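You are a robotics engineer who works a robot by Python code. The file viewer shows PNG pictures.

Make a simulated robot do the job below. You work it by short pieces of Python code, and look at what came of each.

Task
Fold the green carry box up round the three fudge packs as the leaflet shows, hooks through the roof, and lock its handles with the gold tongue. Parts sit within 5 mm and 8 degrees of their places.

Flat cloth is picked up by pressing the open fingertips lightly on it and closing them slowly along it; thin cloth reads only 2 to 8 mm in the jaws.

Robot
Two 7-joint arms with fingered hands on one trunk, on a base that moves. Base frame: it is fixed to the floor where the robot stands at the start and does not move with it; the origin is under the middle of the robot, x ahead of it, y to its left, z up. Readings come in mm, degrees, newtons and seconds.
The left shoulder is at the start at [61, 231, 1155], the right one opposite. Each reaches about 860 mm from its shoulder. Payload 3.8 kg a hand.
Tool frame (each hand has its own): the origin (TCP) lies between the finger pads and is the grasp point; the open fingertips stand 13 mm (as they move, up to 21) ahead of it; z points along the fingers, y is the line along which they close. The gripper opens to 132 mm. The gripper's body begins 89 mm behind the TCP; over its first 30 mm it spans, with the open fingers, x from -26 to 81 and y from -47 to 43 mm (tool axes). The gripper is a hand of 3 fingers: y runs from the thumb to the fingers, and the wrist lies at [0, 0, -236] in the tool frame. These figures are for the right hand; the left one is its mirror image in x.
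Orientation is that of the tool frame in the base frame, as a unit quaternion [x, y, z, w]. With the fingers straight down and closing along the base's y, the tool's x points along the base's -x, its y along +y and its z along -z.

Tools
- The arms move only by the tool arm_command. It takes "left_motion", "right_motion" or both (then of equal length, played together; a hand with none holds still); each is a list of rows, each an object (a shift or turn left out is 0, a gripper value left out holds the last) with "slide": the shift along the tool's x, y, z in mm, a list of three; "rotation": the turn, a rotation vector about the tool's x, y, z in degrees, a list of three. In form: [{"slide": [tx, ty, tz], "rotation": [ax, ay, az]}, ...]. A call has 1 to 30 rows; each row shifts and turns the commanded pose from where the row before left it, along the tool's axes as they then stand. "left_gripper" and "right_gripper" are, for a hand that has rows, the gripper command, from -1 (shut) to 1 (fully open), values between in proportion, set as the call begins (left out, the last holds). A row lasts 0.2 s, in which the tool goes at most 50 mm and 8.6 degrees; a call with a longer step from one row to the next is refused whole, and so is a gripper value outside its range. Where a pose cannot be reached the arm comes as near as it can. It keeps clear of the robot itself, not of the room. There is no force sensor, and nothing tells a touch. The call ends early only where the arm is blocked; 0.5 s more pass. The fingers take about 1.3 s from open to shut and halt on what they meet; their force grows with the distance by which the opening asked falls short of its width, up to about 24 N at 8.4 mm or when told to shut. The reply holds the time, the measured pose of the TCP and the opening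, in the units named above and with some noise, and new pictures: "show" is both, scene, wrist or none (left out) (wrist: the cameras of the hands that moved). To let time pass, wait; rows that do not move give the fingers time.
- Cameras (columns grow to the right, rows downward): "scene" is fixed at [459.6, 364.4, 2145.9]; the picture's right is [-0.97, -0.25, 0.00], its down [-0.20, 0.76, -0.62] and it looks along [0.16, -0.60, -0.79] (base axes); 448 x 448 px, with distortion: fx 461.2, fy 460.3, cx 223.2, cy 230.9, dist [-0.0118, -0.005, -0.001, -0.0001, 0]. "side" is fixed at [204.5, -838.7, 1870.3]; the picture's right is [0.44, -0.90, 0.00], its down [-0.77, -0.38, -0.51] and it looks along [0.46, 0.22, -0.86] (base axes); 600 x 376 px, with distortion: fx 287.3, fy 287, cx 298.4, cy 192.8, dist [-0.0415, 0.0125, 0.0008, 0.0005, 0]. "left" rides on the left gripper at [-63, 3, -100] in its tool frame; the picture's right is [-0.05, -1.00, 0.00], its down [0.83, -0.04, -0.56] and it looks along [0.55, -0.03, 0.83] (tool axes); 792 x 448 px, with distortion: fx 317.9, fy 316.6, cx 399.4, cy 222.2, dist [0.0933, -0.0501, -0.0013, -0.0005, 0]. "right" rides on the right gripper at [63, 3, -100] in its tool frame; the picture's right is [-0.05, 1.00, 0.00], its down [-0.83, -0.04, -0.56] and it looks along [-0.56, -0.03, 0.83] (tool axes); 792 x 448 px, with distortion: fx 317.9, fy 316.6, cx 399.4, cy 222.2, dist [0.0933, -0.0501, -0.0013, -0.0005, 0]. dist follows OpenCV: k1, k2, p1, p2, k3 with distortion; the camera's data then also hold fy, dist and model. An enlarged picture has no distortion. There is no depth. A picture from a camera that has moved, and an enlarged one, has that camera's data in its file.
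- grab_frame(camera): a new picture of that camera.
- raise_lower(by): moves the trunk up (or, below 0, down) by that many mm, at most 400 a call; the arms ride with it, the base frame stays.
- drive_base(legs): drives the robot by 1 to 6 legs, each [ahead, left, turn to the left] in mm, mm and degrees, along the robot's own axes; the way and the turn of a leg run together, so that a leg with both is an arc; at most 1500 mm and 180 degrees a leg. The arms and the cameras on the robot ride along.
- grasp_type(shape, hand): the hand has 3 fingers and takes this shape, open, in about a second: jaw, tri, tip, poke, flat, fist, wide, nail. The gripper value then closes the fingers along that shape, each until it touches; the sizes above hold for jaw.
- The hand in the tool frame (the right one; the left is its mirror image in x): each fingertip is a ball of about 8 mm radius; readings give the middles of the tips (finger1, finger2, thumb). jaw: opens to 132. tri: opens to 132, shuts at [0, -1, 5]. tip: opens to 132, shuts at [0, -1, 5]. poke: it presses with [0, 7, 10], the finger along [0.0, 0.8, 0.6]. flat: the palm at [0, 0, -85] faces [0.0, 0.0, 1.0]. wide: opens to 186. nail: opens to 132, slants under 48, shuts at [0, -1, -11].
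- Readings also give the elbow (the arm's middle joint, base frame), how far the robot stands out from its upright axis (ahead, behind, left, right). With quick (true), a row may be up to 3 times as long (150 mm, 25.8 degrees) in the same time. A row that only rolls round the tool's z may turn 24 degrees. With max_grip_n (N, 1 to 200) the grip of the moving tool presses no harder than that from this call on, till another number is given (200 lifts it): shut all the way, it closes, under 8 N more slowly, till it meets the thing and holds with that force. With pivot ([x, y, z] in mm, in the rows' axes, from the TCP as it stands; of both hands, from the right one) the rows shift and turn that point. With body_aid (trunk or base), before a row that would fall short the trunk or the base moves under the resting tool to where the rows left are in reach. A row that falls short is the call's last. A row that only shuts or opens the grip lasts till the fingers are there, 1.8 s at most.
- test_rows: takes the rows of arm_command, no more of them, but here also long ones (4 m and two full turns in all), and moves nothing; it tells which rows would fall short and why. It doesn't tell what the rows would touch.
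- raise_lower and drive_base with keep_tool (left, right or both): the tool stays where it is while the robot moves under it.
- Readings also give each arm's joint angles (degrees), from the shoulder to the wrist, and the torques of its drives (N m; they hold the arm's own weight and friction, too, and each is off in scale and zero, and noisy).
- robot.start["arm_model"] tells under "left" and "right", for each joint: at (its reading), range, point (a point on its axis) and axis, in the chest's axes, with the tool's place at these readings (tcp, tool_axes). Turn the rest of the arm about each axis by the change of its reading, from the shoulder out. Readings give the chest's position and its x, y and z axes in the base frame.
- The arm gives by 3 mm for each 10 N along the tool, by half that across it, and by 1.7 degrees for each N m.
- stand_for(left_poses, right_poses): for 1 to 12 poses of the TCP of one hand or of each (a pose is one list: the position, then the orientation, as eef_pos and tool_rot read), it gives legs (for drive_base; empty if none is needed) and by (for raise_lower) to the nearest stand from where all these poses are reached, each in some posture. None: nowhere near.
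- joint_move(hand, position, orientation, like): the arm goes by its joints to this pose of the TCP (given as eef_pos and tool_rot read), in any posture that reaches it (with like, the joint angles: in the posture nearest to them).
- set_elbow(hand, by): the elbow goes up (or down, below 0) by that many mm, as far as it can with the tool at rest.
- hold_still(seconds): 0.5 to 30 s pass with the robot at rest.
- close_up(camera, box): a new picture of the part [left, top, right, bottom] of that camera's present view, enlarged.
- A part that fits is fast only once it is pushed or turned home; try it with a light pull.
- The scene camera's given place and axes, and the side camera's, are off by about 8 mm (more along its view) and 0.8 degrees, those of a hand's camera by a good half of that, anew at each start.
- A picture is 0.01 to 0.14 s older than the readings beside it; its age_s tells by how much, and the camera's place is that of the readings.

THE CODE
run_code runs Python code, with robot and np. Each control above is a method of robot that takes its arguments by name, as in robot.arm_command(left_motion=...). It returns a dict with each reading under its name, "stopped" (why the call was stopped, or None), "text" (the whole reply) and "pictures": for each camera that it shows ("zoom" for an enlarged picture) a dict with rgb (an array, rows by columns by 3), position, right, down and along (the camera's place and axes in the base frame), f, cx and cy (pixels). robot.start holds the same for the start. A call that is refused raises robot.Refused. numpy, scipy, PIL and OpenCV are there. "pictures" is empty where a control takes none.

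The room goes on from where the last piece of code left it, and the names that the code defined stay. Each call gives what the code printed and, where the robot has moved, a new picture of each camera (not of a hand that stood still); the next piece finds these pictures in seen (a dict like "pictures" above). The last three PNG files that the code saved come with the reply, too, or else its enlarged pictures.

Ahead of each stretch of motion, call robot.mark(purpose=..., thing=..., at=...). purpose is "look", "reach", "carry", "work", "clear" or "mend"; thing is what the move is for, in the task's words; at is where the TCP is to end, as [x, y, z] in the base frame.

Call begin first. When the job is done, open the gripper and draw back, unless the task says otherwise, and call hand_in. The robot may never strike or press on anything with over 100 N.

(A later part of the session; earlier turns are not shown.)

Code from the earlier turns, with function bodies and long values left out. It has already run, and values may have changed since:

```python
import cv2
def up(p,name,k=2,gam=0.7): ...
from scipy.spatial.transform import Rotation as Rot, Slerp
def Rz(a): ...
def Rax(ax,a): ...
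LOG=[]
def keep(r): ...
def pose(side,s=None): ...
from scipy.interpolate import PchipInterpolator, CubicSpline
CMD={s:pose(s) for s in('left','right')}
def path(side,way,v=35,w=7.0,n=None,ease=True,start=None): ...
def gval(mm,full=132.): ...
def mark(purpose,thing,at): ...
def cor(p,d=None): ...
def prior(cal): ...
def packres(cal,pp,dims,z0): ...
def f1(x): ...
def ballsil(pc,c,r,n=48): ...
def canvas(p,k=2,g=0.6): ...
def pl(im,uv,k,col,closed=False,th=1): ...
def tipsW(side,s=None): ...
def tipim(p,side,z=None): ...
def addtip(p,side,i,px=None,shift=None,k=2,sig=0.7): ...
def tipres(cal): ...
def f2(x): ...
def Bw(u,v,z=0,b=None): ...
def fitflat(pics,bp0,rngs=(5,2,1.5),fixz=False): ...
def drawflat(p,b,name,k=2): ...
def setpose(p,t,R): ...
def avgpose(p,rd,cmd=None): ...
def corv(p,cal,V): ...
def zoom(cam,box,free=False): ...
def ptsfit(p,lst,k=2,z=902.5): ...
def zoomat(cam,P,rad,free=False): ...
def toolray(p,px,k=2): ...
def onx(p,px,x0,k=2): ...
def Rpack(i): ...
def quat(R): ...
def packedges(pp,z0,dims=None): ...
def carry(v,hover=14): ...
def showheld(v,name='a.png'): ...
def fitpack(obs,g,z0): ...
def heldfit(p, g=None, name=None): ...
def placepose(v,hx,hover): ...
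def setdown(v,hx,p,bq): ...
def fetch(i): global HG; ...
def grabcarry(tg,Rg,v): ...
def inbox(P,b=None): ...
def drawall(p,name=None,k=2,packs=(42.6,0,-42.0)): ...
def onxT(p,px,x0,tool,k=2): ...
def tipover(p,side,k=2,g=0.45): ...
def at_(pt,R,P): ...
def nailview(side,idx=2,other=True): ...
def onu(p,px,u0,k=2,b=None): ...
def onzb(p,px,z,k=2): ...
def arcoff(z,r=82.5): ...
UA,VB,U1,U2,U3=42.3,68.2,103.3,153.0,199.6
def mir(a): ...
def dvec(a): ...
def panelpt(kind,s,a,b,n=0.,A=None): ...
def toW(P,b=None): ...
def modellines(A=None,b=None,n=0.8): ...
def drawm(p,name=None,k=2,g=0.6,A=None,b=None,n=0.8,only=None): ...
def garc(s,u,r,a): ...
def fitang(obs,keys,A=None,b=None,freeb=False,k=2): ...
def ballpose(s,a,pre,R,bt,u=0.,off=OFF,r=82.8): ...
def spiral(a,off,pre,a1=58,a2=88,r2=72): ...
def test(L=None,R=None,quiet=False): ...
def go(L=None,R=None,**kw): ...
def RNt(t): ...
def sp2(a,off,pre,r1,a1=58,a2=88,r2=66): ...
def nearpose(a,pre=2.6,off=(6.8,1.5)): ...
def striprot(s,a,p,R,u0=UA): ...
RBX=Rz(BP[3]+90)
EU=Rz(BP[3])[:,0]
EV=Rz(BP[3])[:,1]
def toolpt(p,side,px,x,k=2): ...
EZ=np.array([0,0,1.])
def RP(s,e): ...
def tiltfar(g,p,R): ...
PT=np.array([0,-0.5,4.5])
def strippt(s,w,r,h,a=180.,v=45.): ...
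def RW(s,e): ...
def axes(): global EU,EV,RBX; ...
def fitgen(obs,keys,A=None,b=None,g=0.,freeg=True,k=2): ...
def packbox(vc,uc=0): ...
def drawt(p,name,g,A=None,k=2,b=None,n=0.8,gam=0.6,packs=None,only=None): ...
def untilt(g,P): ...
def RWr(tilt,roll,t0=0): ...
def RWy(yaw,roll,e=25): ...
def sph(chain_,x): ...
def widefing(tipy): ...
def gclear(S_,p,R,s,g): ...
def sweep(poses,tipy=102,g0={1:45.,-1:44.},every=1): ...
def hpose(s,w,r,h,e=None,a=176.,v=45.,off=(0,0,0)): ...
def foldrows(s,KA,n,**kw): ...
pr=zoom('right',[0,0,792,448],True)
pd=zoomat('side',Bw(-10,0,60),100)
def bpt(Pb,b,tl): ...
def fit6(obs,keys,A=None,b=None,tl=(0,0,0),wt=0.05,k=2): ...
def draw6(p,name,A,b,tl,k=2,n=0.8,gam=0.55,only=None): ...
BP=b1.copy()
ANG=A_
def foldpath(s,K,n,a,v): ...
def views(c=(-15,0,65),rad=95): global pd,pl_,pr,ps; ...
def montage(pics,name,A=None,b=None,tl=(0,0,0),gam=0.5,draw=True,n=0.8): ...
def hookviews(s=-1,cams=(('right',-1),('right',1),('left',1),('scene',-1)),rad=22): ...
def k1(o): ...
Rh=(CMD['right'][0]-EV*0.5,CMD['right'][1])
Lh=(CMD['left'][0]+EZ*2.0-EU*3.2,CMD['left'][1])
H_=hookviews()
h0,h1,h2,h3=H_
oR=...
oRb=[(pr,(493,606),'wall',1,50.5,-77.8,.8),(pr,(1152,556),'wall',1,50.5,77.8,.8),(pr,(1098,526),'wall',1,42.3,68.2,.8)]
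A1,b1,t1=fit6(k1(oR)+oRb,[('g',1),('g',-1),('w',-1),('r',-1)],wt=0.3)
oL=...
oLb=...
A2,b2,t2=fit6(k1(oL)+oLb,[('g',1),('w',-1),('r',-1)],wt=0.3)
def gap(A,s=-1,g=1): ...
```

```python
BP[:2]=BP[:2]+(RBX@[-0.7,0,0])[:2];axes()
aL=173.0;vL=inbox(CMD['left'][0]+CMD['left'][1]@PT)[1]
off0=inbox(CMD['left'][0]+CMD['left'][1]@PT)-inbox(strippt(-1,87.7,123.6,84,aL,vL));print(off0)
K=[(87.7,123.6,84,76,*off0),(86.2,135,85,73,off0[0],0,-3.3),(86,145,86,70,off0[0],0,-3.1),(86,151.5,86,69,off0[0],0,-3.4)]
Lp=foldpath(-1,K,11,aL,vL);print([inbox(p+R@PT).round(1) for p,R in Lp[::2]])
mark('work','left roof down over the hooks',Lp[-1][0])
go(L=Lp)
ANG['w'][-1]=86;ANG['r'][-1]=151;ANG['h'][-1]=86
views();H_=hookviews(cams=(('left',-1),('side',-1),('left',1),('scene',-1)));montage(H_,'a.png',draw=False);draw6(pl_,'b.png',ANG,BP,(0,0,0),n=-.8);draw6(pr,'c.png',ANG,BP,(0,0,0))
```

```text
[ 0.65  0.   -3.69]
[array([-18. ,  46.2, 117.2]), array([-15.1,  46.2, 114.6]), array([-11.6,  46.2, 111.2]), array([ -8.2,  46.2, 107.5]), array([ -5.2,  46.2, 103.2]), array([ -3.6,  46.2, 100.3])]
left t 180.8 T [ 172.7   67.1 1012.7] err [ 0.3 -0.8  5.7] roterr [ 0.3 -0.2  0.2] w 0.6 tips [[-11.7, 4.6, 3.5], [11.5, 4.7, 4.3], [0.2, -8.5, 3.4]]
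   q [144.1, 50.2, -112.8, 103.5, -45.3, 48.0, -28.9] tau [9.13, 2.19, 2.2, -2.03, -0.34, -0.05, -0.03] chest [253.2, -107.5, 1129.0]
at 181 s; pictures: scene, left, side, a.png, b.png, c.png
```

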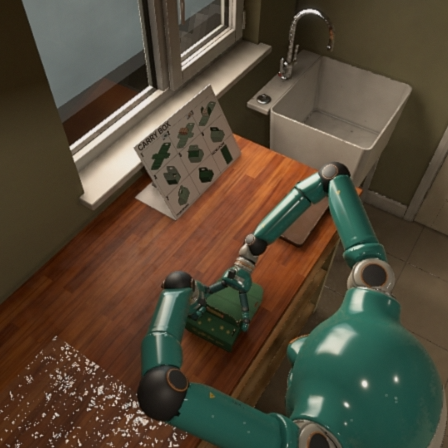

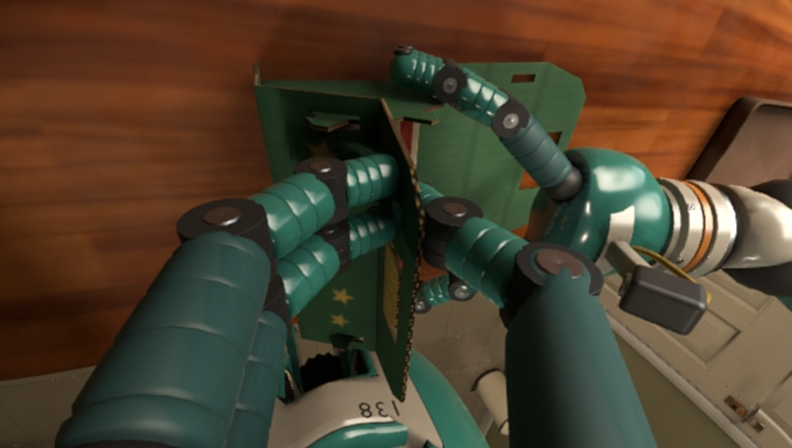

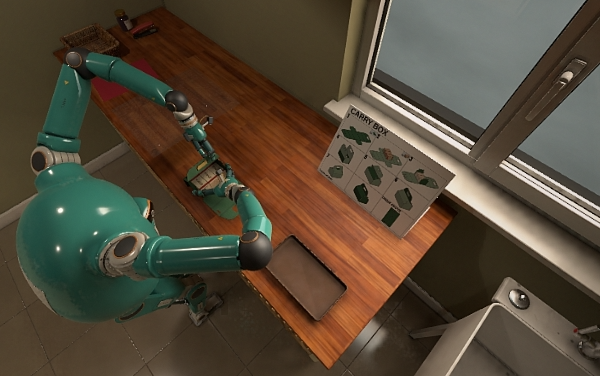

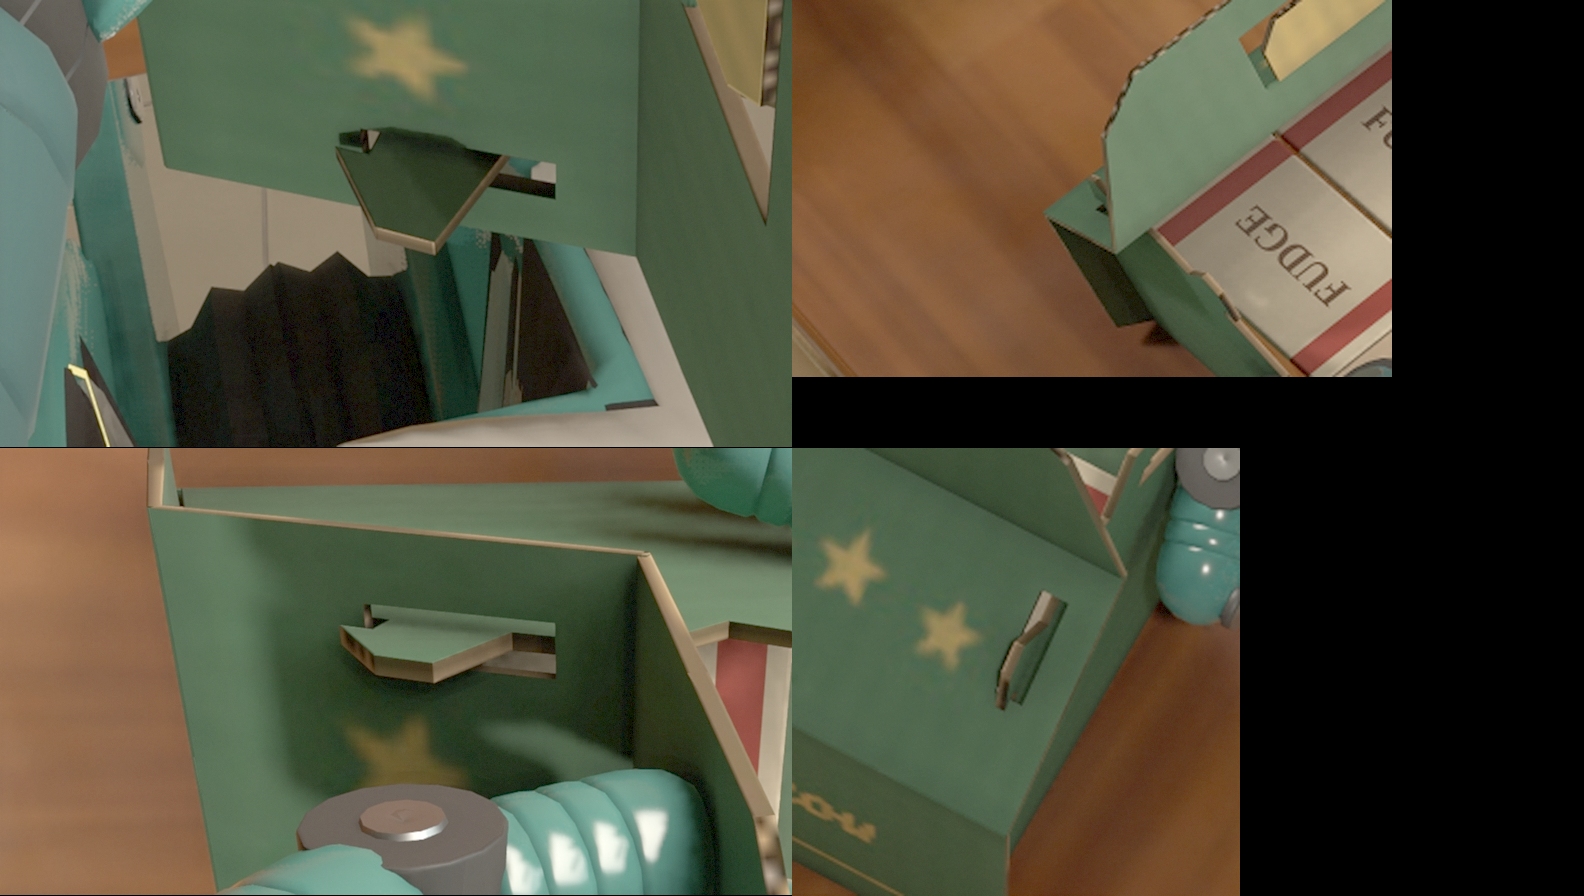

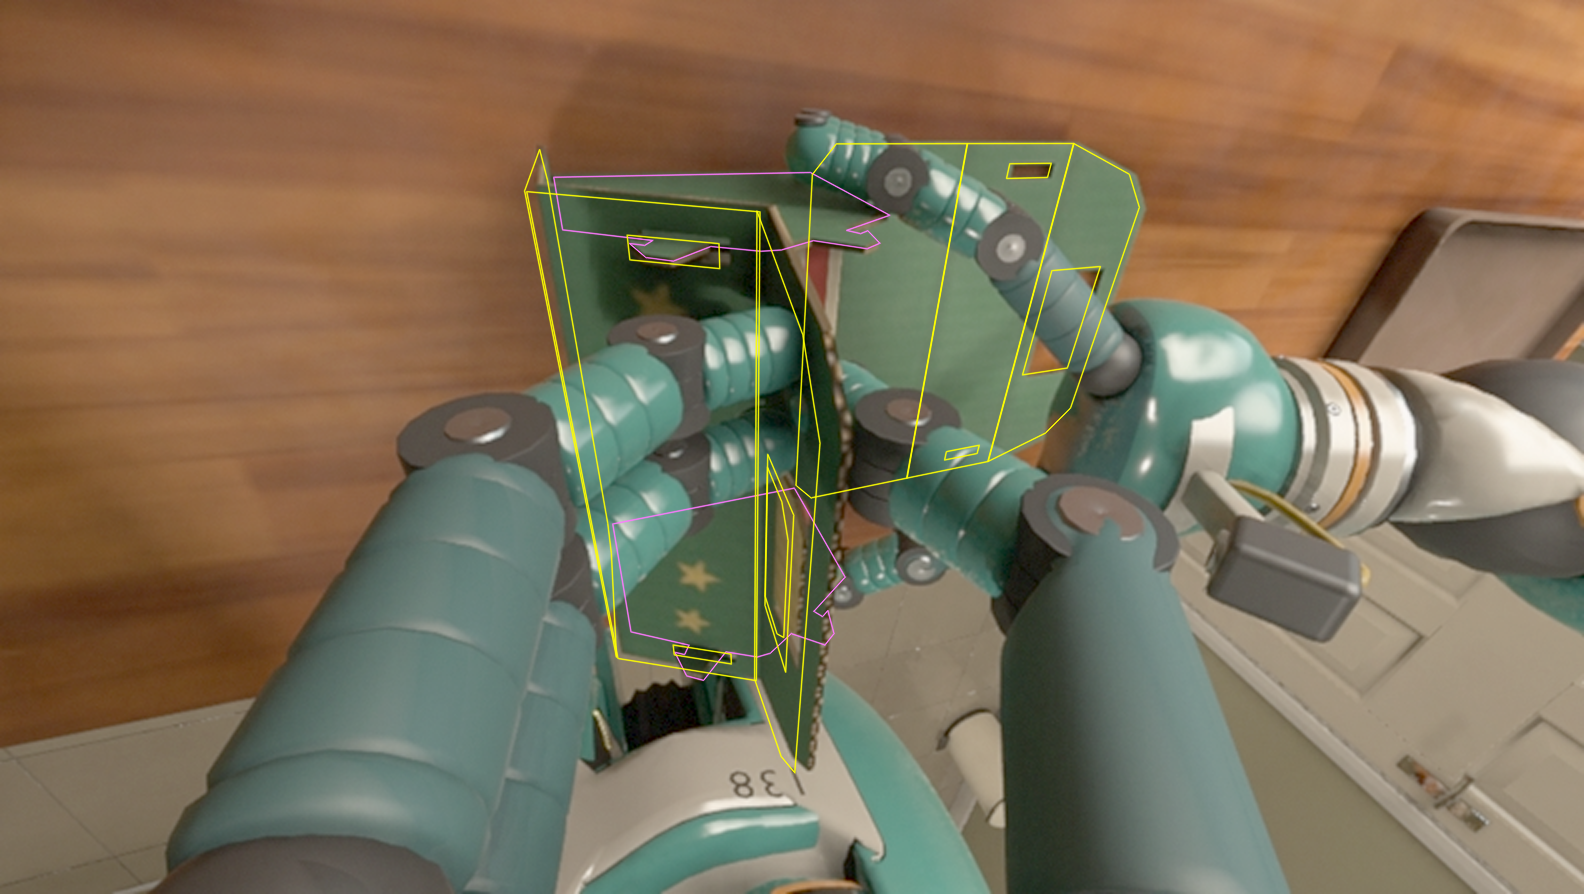

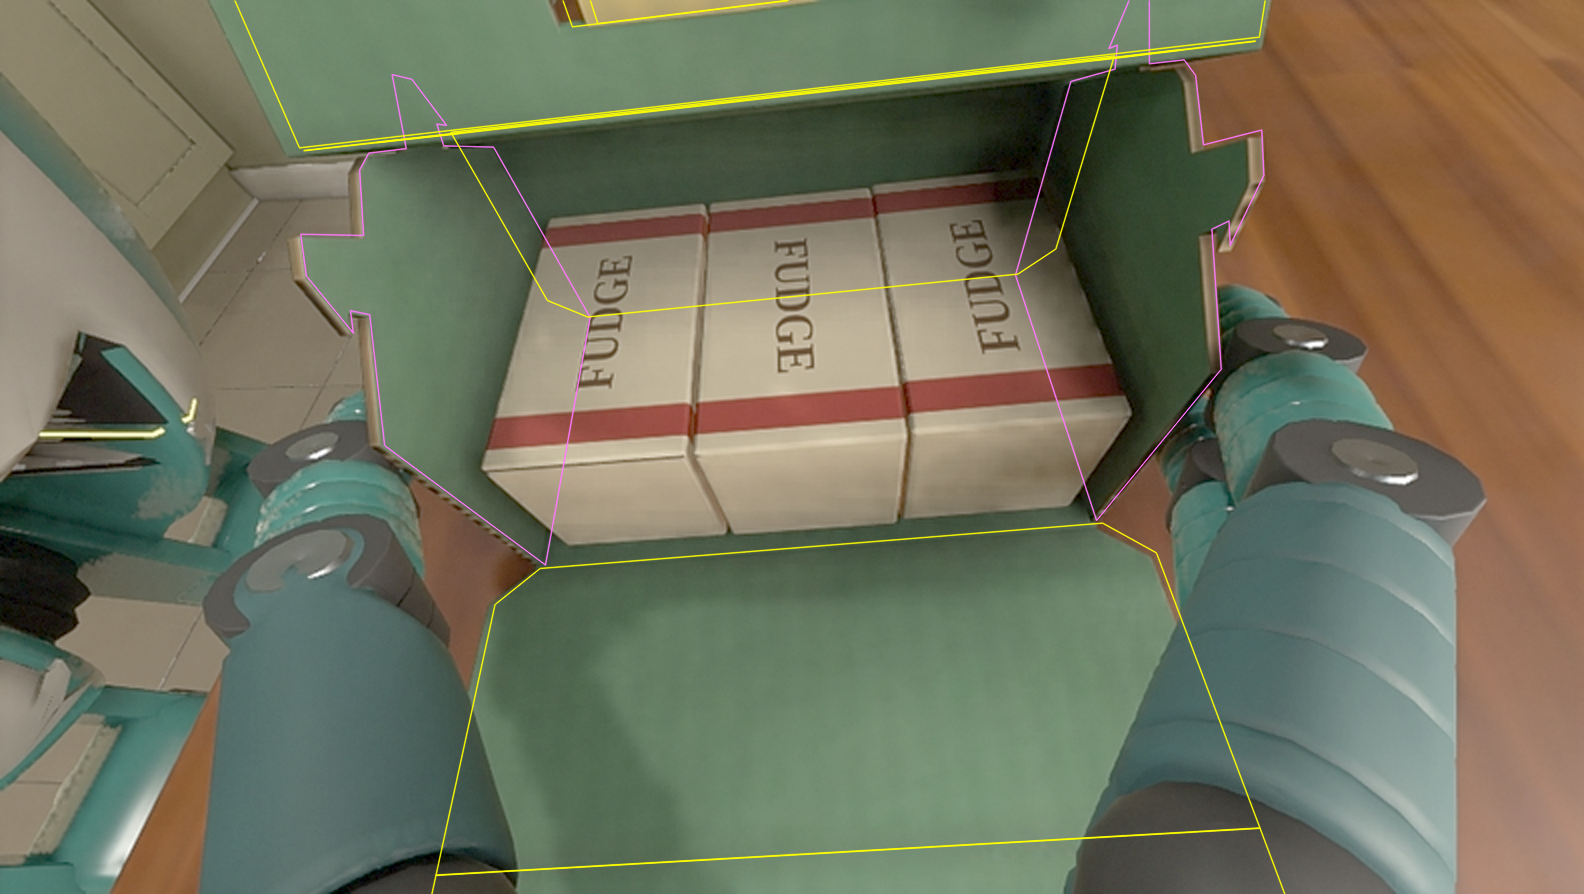

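```python
pin=inbox(pose('left')[0]+pose('left')[1]@PT);print(pin)
Ln=at_(PT,RP(-1,73),toW([pin[0]+0.3,vL,pin[2]+2.6]))
Lp=path('left',[Ln],n=4)
R1=(CMD['right'][0]+EU*28+EZ*8,CMD['right'][1]);R2=(CMD['right'][0]+EU*62+EZ*35+EV*5,RWy(0,-8))
Rp=[CMD['right']]*4+path('right',[R1,R2],v=16)
mark('clear','both gables of the green carry box',R2[0])
go(L=Lp,R=Rp)
keep(robot.grasp_type(shape='jaw',hand='right'))
ANG['w'][-1]=90;ANG['r'][-1]=145.5;ANG['h'][-1]=85
views();H_=hookviews(cams=(('left',-1),('side',-1),('left',1),('scene',-1)));montage(H_,'a.png',draw=False);draw6(pl_,'b.png',ANG,BP,(0,0,0),n=-.8);draw6(pr,'c.png',ANG,BP,(0,0,0))
```

```text
[ -2.8   46.47 105.97]
left t 183.3 T [ 172.9   66.5 1015.2] err [ 0.4  0.  -0.2] roterr [-0.2  0.2  0.2] w 0.5 tips [[-11.8, 4.3, 3.7], [11.6, 5.8, 4.8], [0.1, -8.1, 3.1]]
   q [145.4, 47.7, -113.0, 101.1, -44.9, 51.7, -27.9] tau [13.44, 5.09, 4.86, -4.07, 0.24, -0.59, -0.01] chest [252.5, -105.9, 1130.2]
right t 183.3 T [140.  -27.7 976.3] err [ 1.5  0.7 -0.2] roterr [-0.1  0.3 -0.1] w 152.2 tips [[12.0, 83.8, -1.0], [-12.2, 84.1, -0.9], [-0.1, -85.2, -1.9]]
   q [115.2, 88.9, -114.2, 119.1, 1.0, 36.2, 155.3] tau [10.31, 1.2, 5.82, -0.45, 0.52, 0.31, -0.06] chest [252.5, -105.9, 1130.2]
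at 184 s; pictures: scene, right, left, side, a.png, b.png, c.png
```

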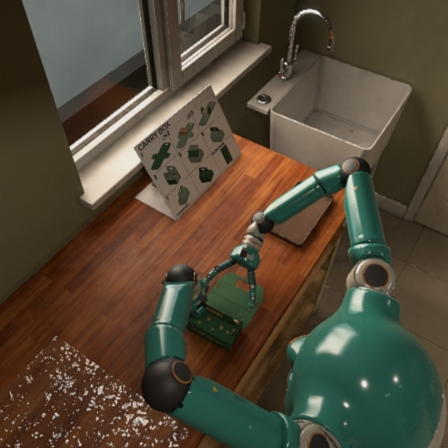

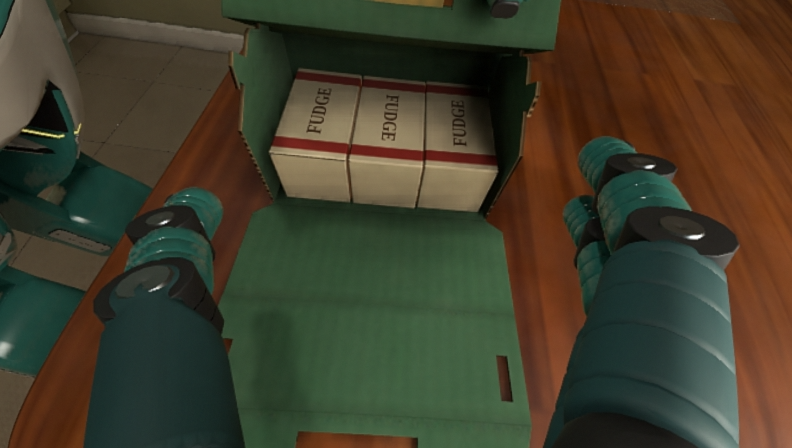

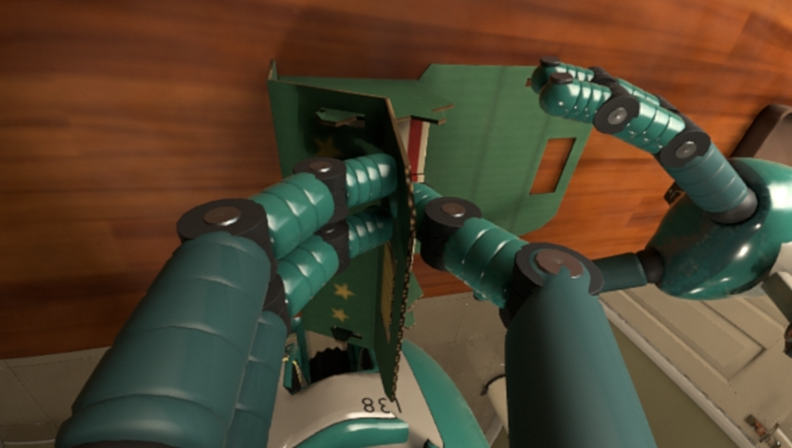

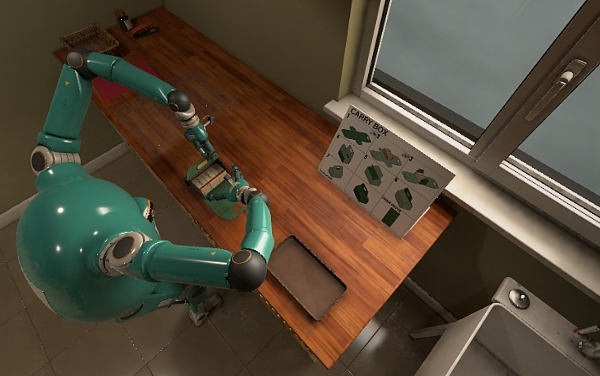

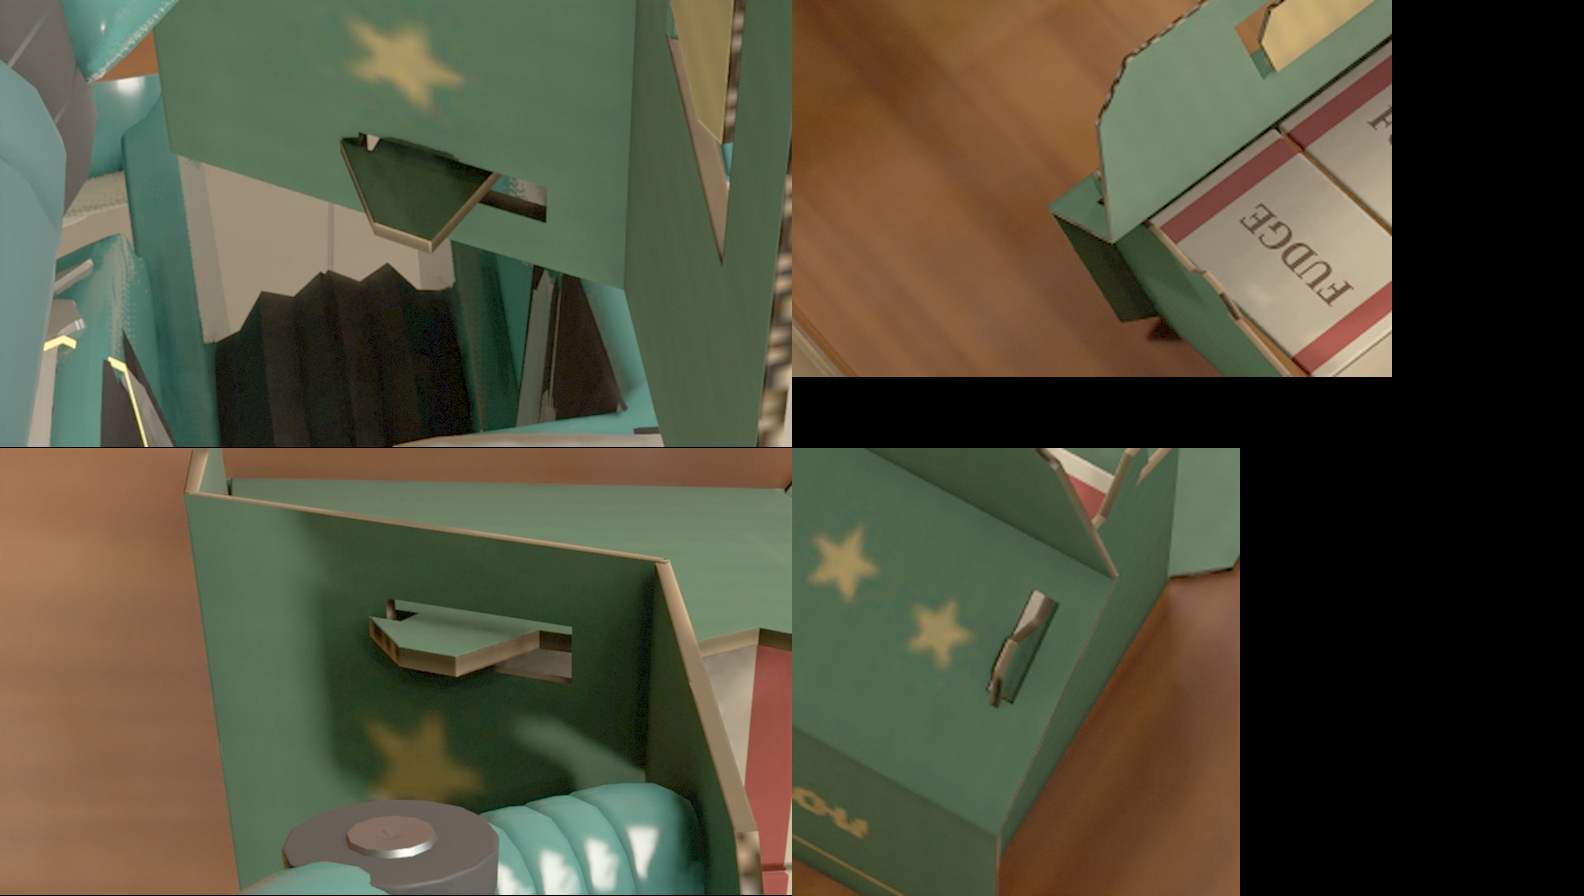

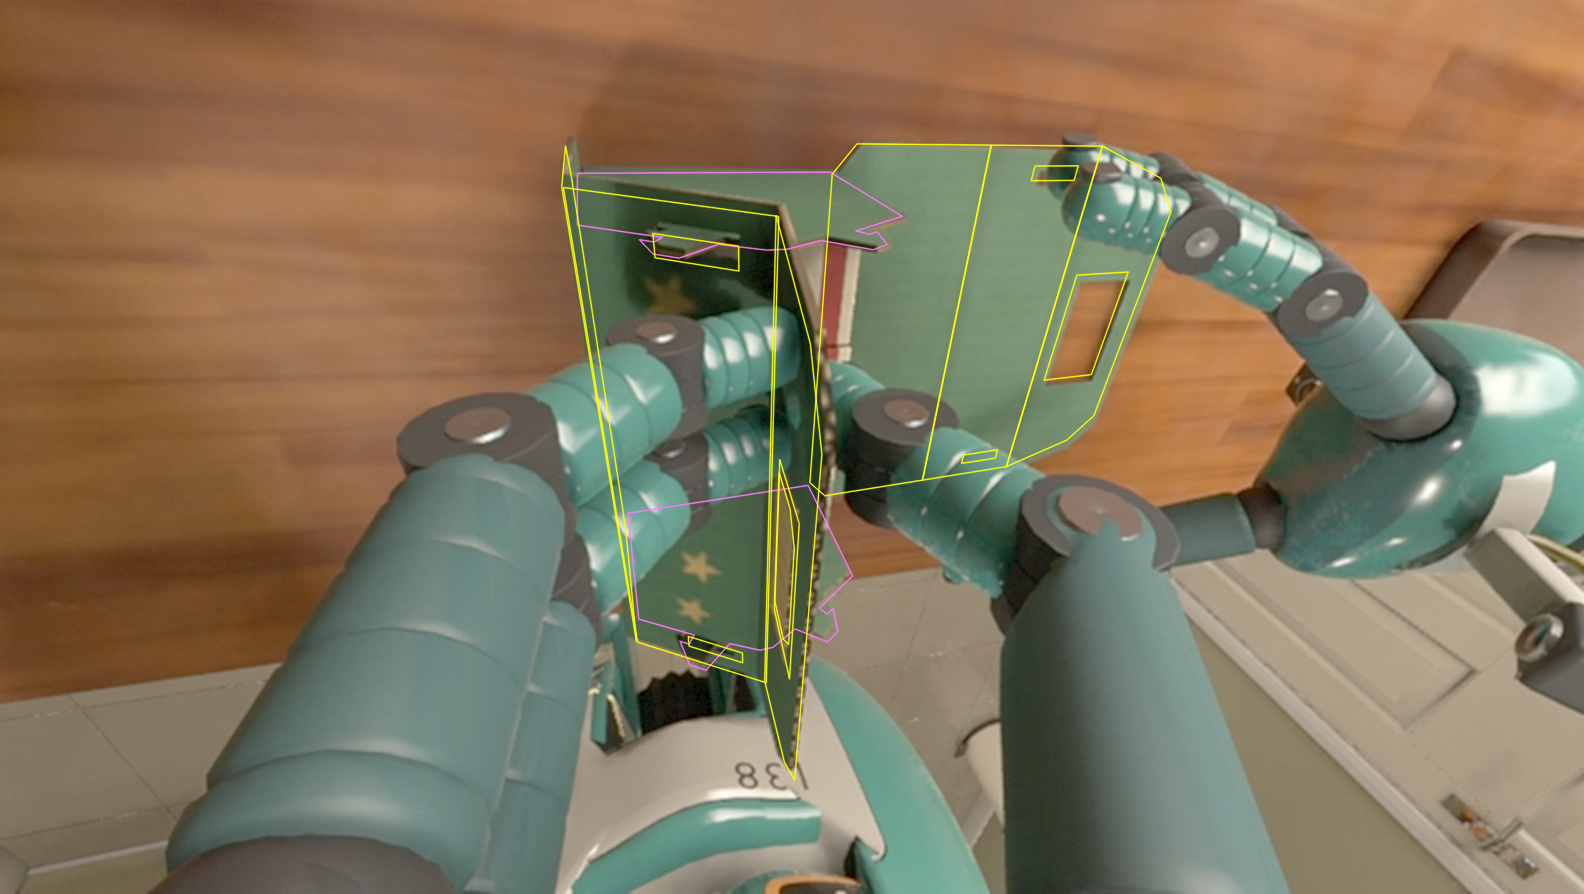

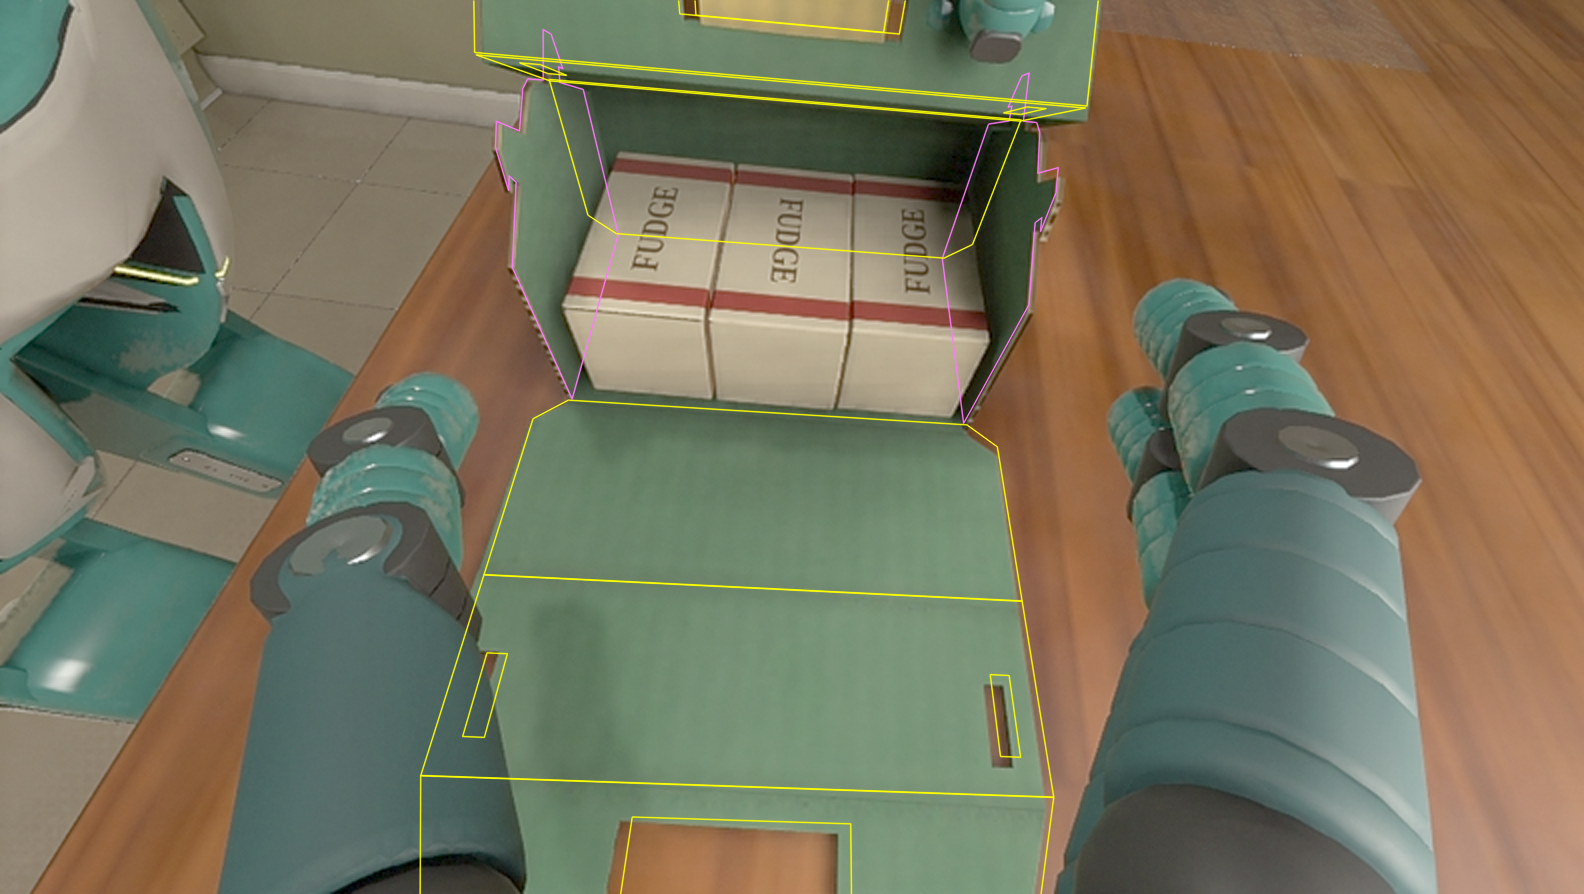

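```python
obs=[(pr,(533,417),'wall',1,50.5,-77.8,.8),(pr,(996,451),'wall',1,50.5,77.8,.8),(pr,(1046,808),'roof',1,153,77.8,.8),(pr,(620,822),'handle',1,160,-26.2,.8),(pr,(838,834),'handle',1,160,26.2,.8),(pr,(984,685),'roof',1,124.3,65.4,.8),(pr,(1012,767),'roof',1,144.3,70.7,.8),
(pr,(1085,119),'roof',-1,153,77.8,.8),(pr,(476,56),'roof',-1,153,-77.8,.8),(pr,(498,122),'gable',-1,21.5,153.9,.8),(pr,(1059,178),'gable',1,21.5,153.9,.8),(pr,(514,268),'gable',-1,41.2,127,.8),(pr,(1029,312),'gable',1,41.2,127,.8),
(pl_,(859,143),'wall',1,50.5,77.8,.8),(pl_,(1078,277),'handle',1,160,26.2,.8),(pl_,(1008,465),'roof',1,153,-77.8,.8),(pl_,(570,174),'wall',-1,103.3,77.8,-.8),(pl_,(778,205),'roof',-1,153,77.8,-.8),(pl_,(806,775),'handle',-1,199.6,-52,0)]
A1,b1,t1=fit6(obs,[('g',1),('g',-1),('w',-1),('r',-1),('h',-1)],wt=0.5)
BP=b1.copy();axes();ANG=A1
pinL=inbox(CMD['left'][0]+CMD['left'][1]@PT);print(pinL,panelpt('roof',-1,153,0))
GAM=13.
def tiltb(g,p,R):
    Q_=Rax(EU,g);o=toW([0,-73.,-1.6]);return o+Q_@(p-o),Q_@R
L0=at_(PT,RP(-1,76),toW(pinL+[-1.0,0,1.0]))
Rins=tiltb(GAM,*at_(np.array([0,53,5.]),RP(1,15),toW([184,45,-1.6-13.5])))
Rpre=(Rins[0]+EU*42+EZ*2,Rins[1]);print(inbox(Rpre[0]))
# roll the long way round
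Rc=CMD['right'][1];rel=Rot.from_matrix((Rc@Rz(-255)).T@Rpre[1]).as_rotvec();print(np.degrees(rel))
n=18;w=np.ones(n);w[0]=w[-1]=.35;w[1]=w[-2]=.75;ts=np.cumsum(w)/w.sum()
Pp=PchipInterpolator([0,.3,.75,1],[CMD['right'][0],toW([150,15,98]),toW([212,30,92]),Rpre[0]])
Rp=[(Pp(min(t,1)),Rc@Rz(-255*t)@Rot.from_rotvec(rel*t).as_matrix()) for t in ts]
for p,R in Rp[::2]: print(inbox(p).round(0),'low',min(inbox(p+R@np.array(x))[2] for x in([12,62,5],[-12,62,5],[0,-62,5],[81,0,-100])).round(0),end=' | ')
fr=np.clip((ts-0.25)/0.75,0,1);fr=fr*fr*(3-2*fr)
Lp=[]
for t,f in zip(ts,fr):
    a=min(1,t/0.25);p=CMD['left'][0]*(1-a)+L0[0]*a;R=Slerp([0,1],Rot.from_matrix([CMD['left'][1],L0[1]]))(a).as_matrix();Lp.append(tiltb(GAM*f,p,R))
print(test(Lp,Rp))
```

```text
{('g', 1): 90.3, ('g', -1): 90.0, ('w', -1): 89.2, ('r', -1): 145.9, ('h', -1): 87.0} db [1.3 0.3] -0.64 tilt [-0.65  0.23 -0.54]
res [0.9 1.1 0.4 1.2 1.5 0.6 0.4 0.8 1.2 0.2 0.1 0.4 0.7 1.2 0.5 2.5 1.  1.5 0.6]
[ -4.3   45.93 108.57] [[-1.99  0.   88.09]]
[217.11  33.21  64.93]
[ 10.2    4.45 -18.99]
[92.  7. 76.] low 61.0 | [117.  10.  88.] low 48.0 | [142.  13.  97.] low 41.0 | [163.  18.  98.] low 45.0 | [184.  23.  97.] low 64.0 | [202.  27.  95.] low 71.0 | [212.  30.  92.] low 48.0 | [216.  32.  83.] low 22.0 | [217.  33.  68.] low 6.0 | every row is in reach
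True
at 184 s; pictures: scene, side
```

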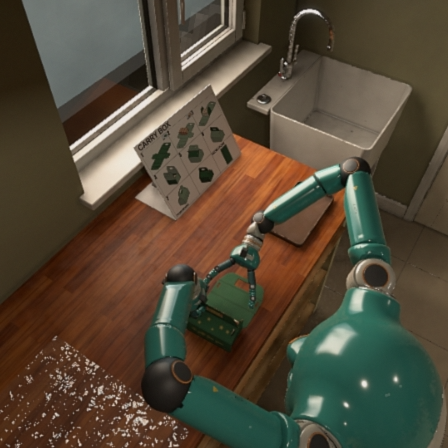

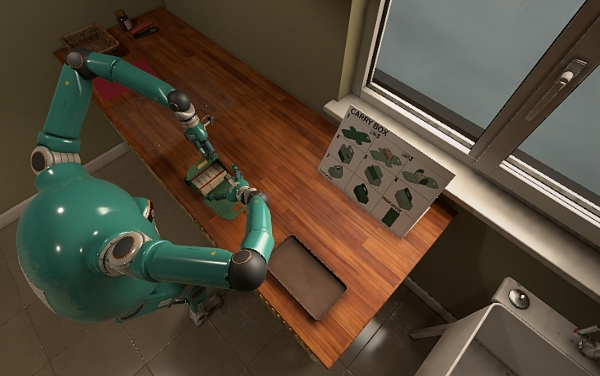

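```python
pt_=zoom('side',[240,220,370,330]);up(pt_,'a.png',1,.6)
q=dict(seen['side']);q['cam']='side'
for px in((292,236),(263,262),(317,320),(347,288)):
    x=cv2.undistortPoints(np.array([[px]],float),np.array([[287.3,0,298.4],[0,287,192.8],[0,0,1]]),np.array([-0.0415,0.0125,0.0008,0.0005,0]))[0,0]
    c=cor(q);d=c['along']+c['right']*x[0]+c['down']*x[1];P=c['position']+d*(925-c['position'][2])/d[2];print('tray corner',inbox(P).round(0))
for pt in([0,47,-89],[0,47,-138],[0,50,-236],[0,65,-50]): print(pt,inbox(Rpre[0]+Rpre[1]@pt).round(0))
```

```text
tray corner [413.  39.  22.]
tray corner [404. -95.  22.]
tray corner [ 655. -114.   22.]
tray corner [666.  24.  22.]
[0, 47, -89] [315.  38.  43.]
[0, 47, -138] [363.  35.  55.]
[0, 50, -236] [458.  30.  77.]
[0, 65, -50] [282.  44.  16.]
at 184 s; pictures: a.png
```

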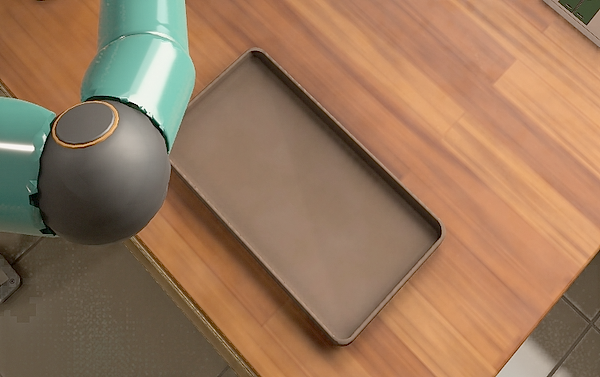

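```python
Pp=PchipInterpolator([0,.3,.75,1],[CMD['right'][0],toW([150,15,98]),toW([214,30,96]),Rpre[0]+EZ*12+EU*3])
Rp=[(Pp(min(t,1)),Rc@Rz(-255*t)@Rot.from_rotvec(rel*t).as_matrix()) for t in ts]
mark('reach','right handle of the green carry box (box tipped by its left handle)',Rp[-1][0])
go(L=Lp,R=Rp,gr=gval(90),quick=True)
def draw7(p,name,A,b,g,k=2,n=0.8,gam=0.55):
    o=np.array([0,-73,-1.6]);d=o-Rax([1,0,0],g)@o
    bb=b.copy();bb[:2]+=(Rz(b[3])@[0,d[1],0])[:2];draw6(p,name,A,bb,(g,0,d[2]),k,n,gam);return bb,(g,0,d[2])
views((40,0,50),170);draw7(pd,'a.png',ANG,BP,GAM);draw7(pl_,'b.png',ANG,BP,GAM);bb,tt=draw7(pr,'c.png',ANG,BP,GAM)
```

```text
left t 188.8 T [ 143.6   67.  1040.2] err [ 0.1  1.6 -0.1] roterr [ 0.1  0.3 -0. ] w 0.5 tips [[-11.8, 4.3, 3.7], [11.6, 5.8, 4.8], [0.1, -8.1, 3.1]]
   q [152.9, 50.4, -110.4, 115.1, -63.3, 49.4, -8.3] tau [11.6, 3.88, 4.61, -3.95, -0.01, -0.55, 0.0] chest [254.3, -106.1, 1128.5]
right t 188.8 T [ 173.7 -160.6  978.7] err [-0.3 -0.5 -0.9] roterr [-0.1 -0.  -0.3] w 88.8 tips [[12.4, 52.9, 5.3], [-12.0, 53.0, 5.3], [0.2, -54.4, 4.4]]
   q [79.6, 98.3, -84.1, 101.5, 5.1, 61.4, -128.5] tau [9.26, 8.18, 5.9, -0.27, 0.7, 0.43, 0.03] chest [254.3, -106.1, 1128.5]
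at 189 s; pictures: scene, right, left, side, a.png, b.png, c.png
```

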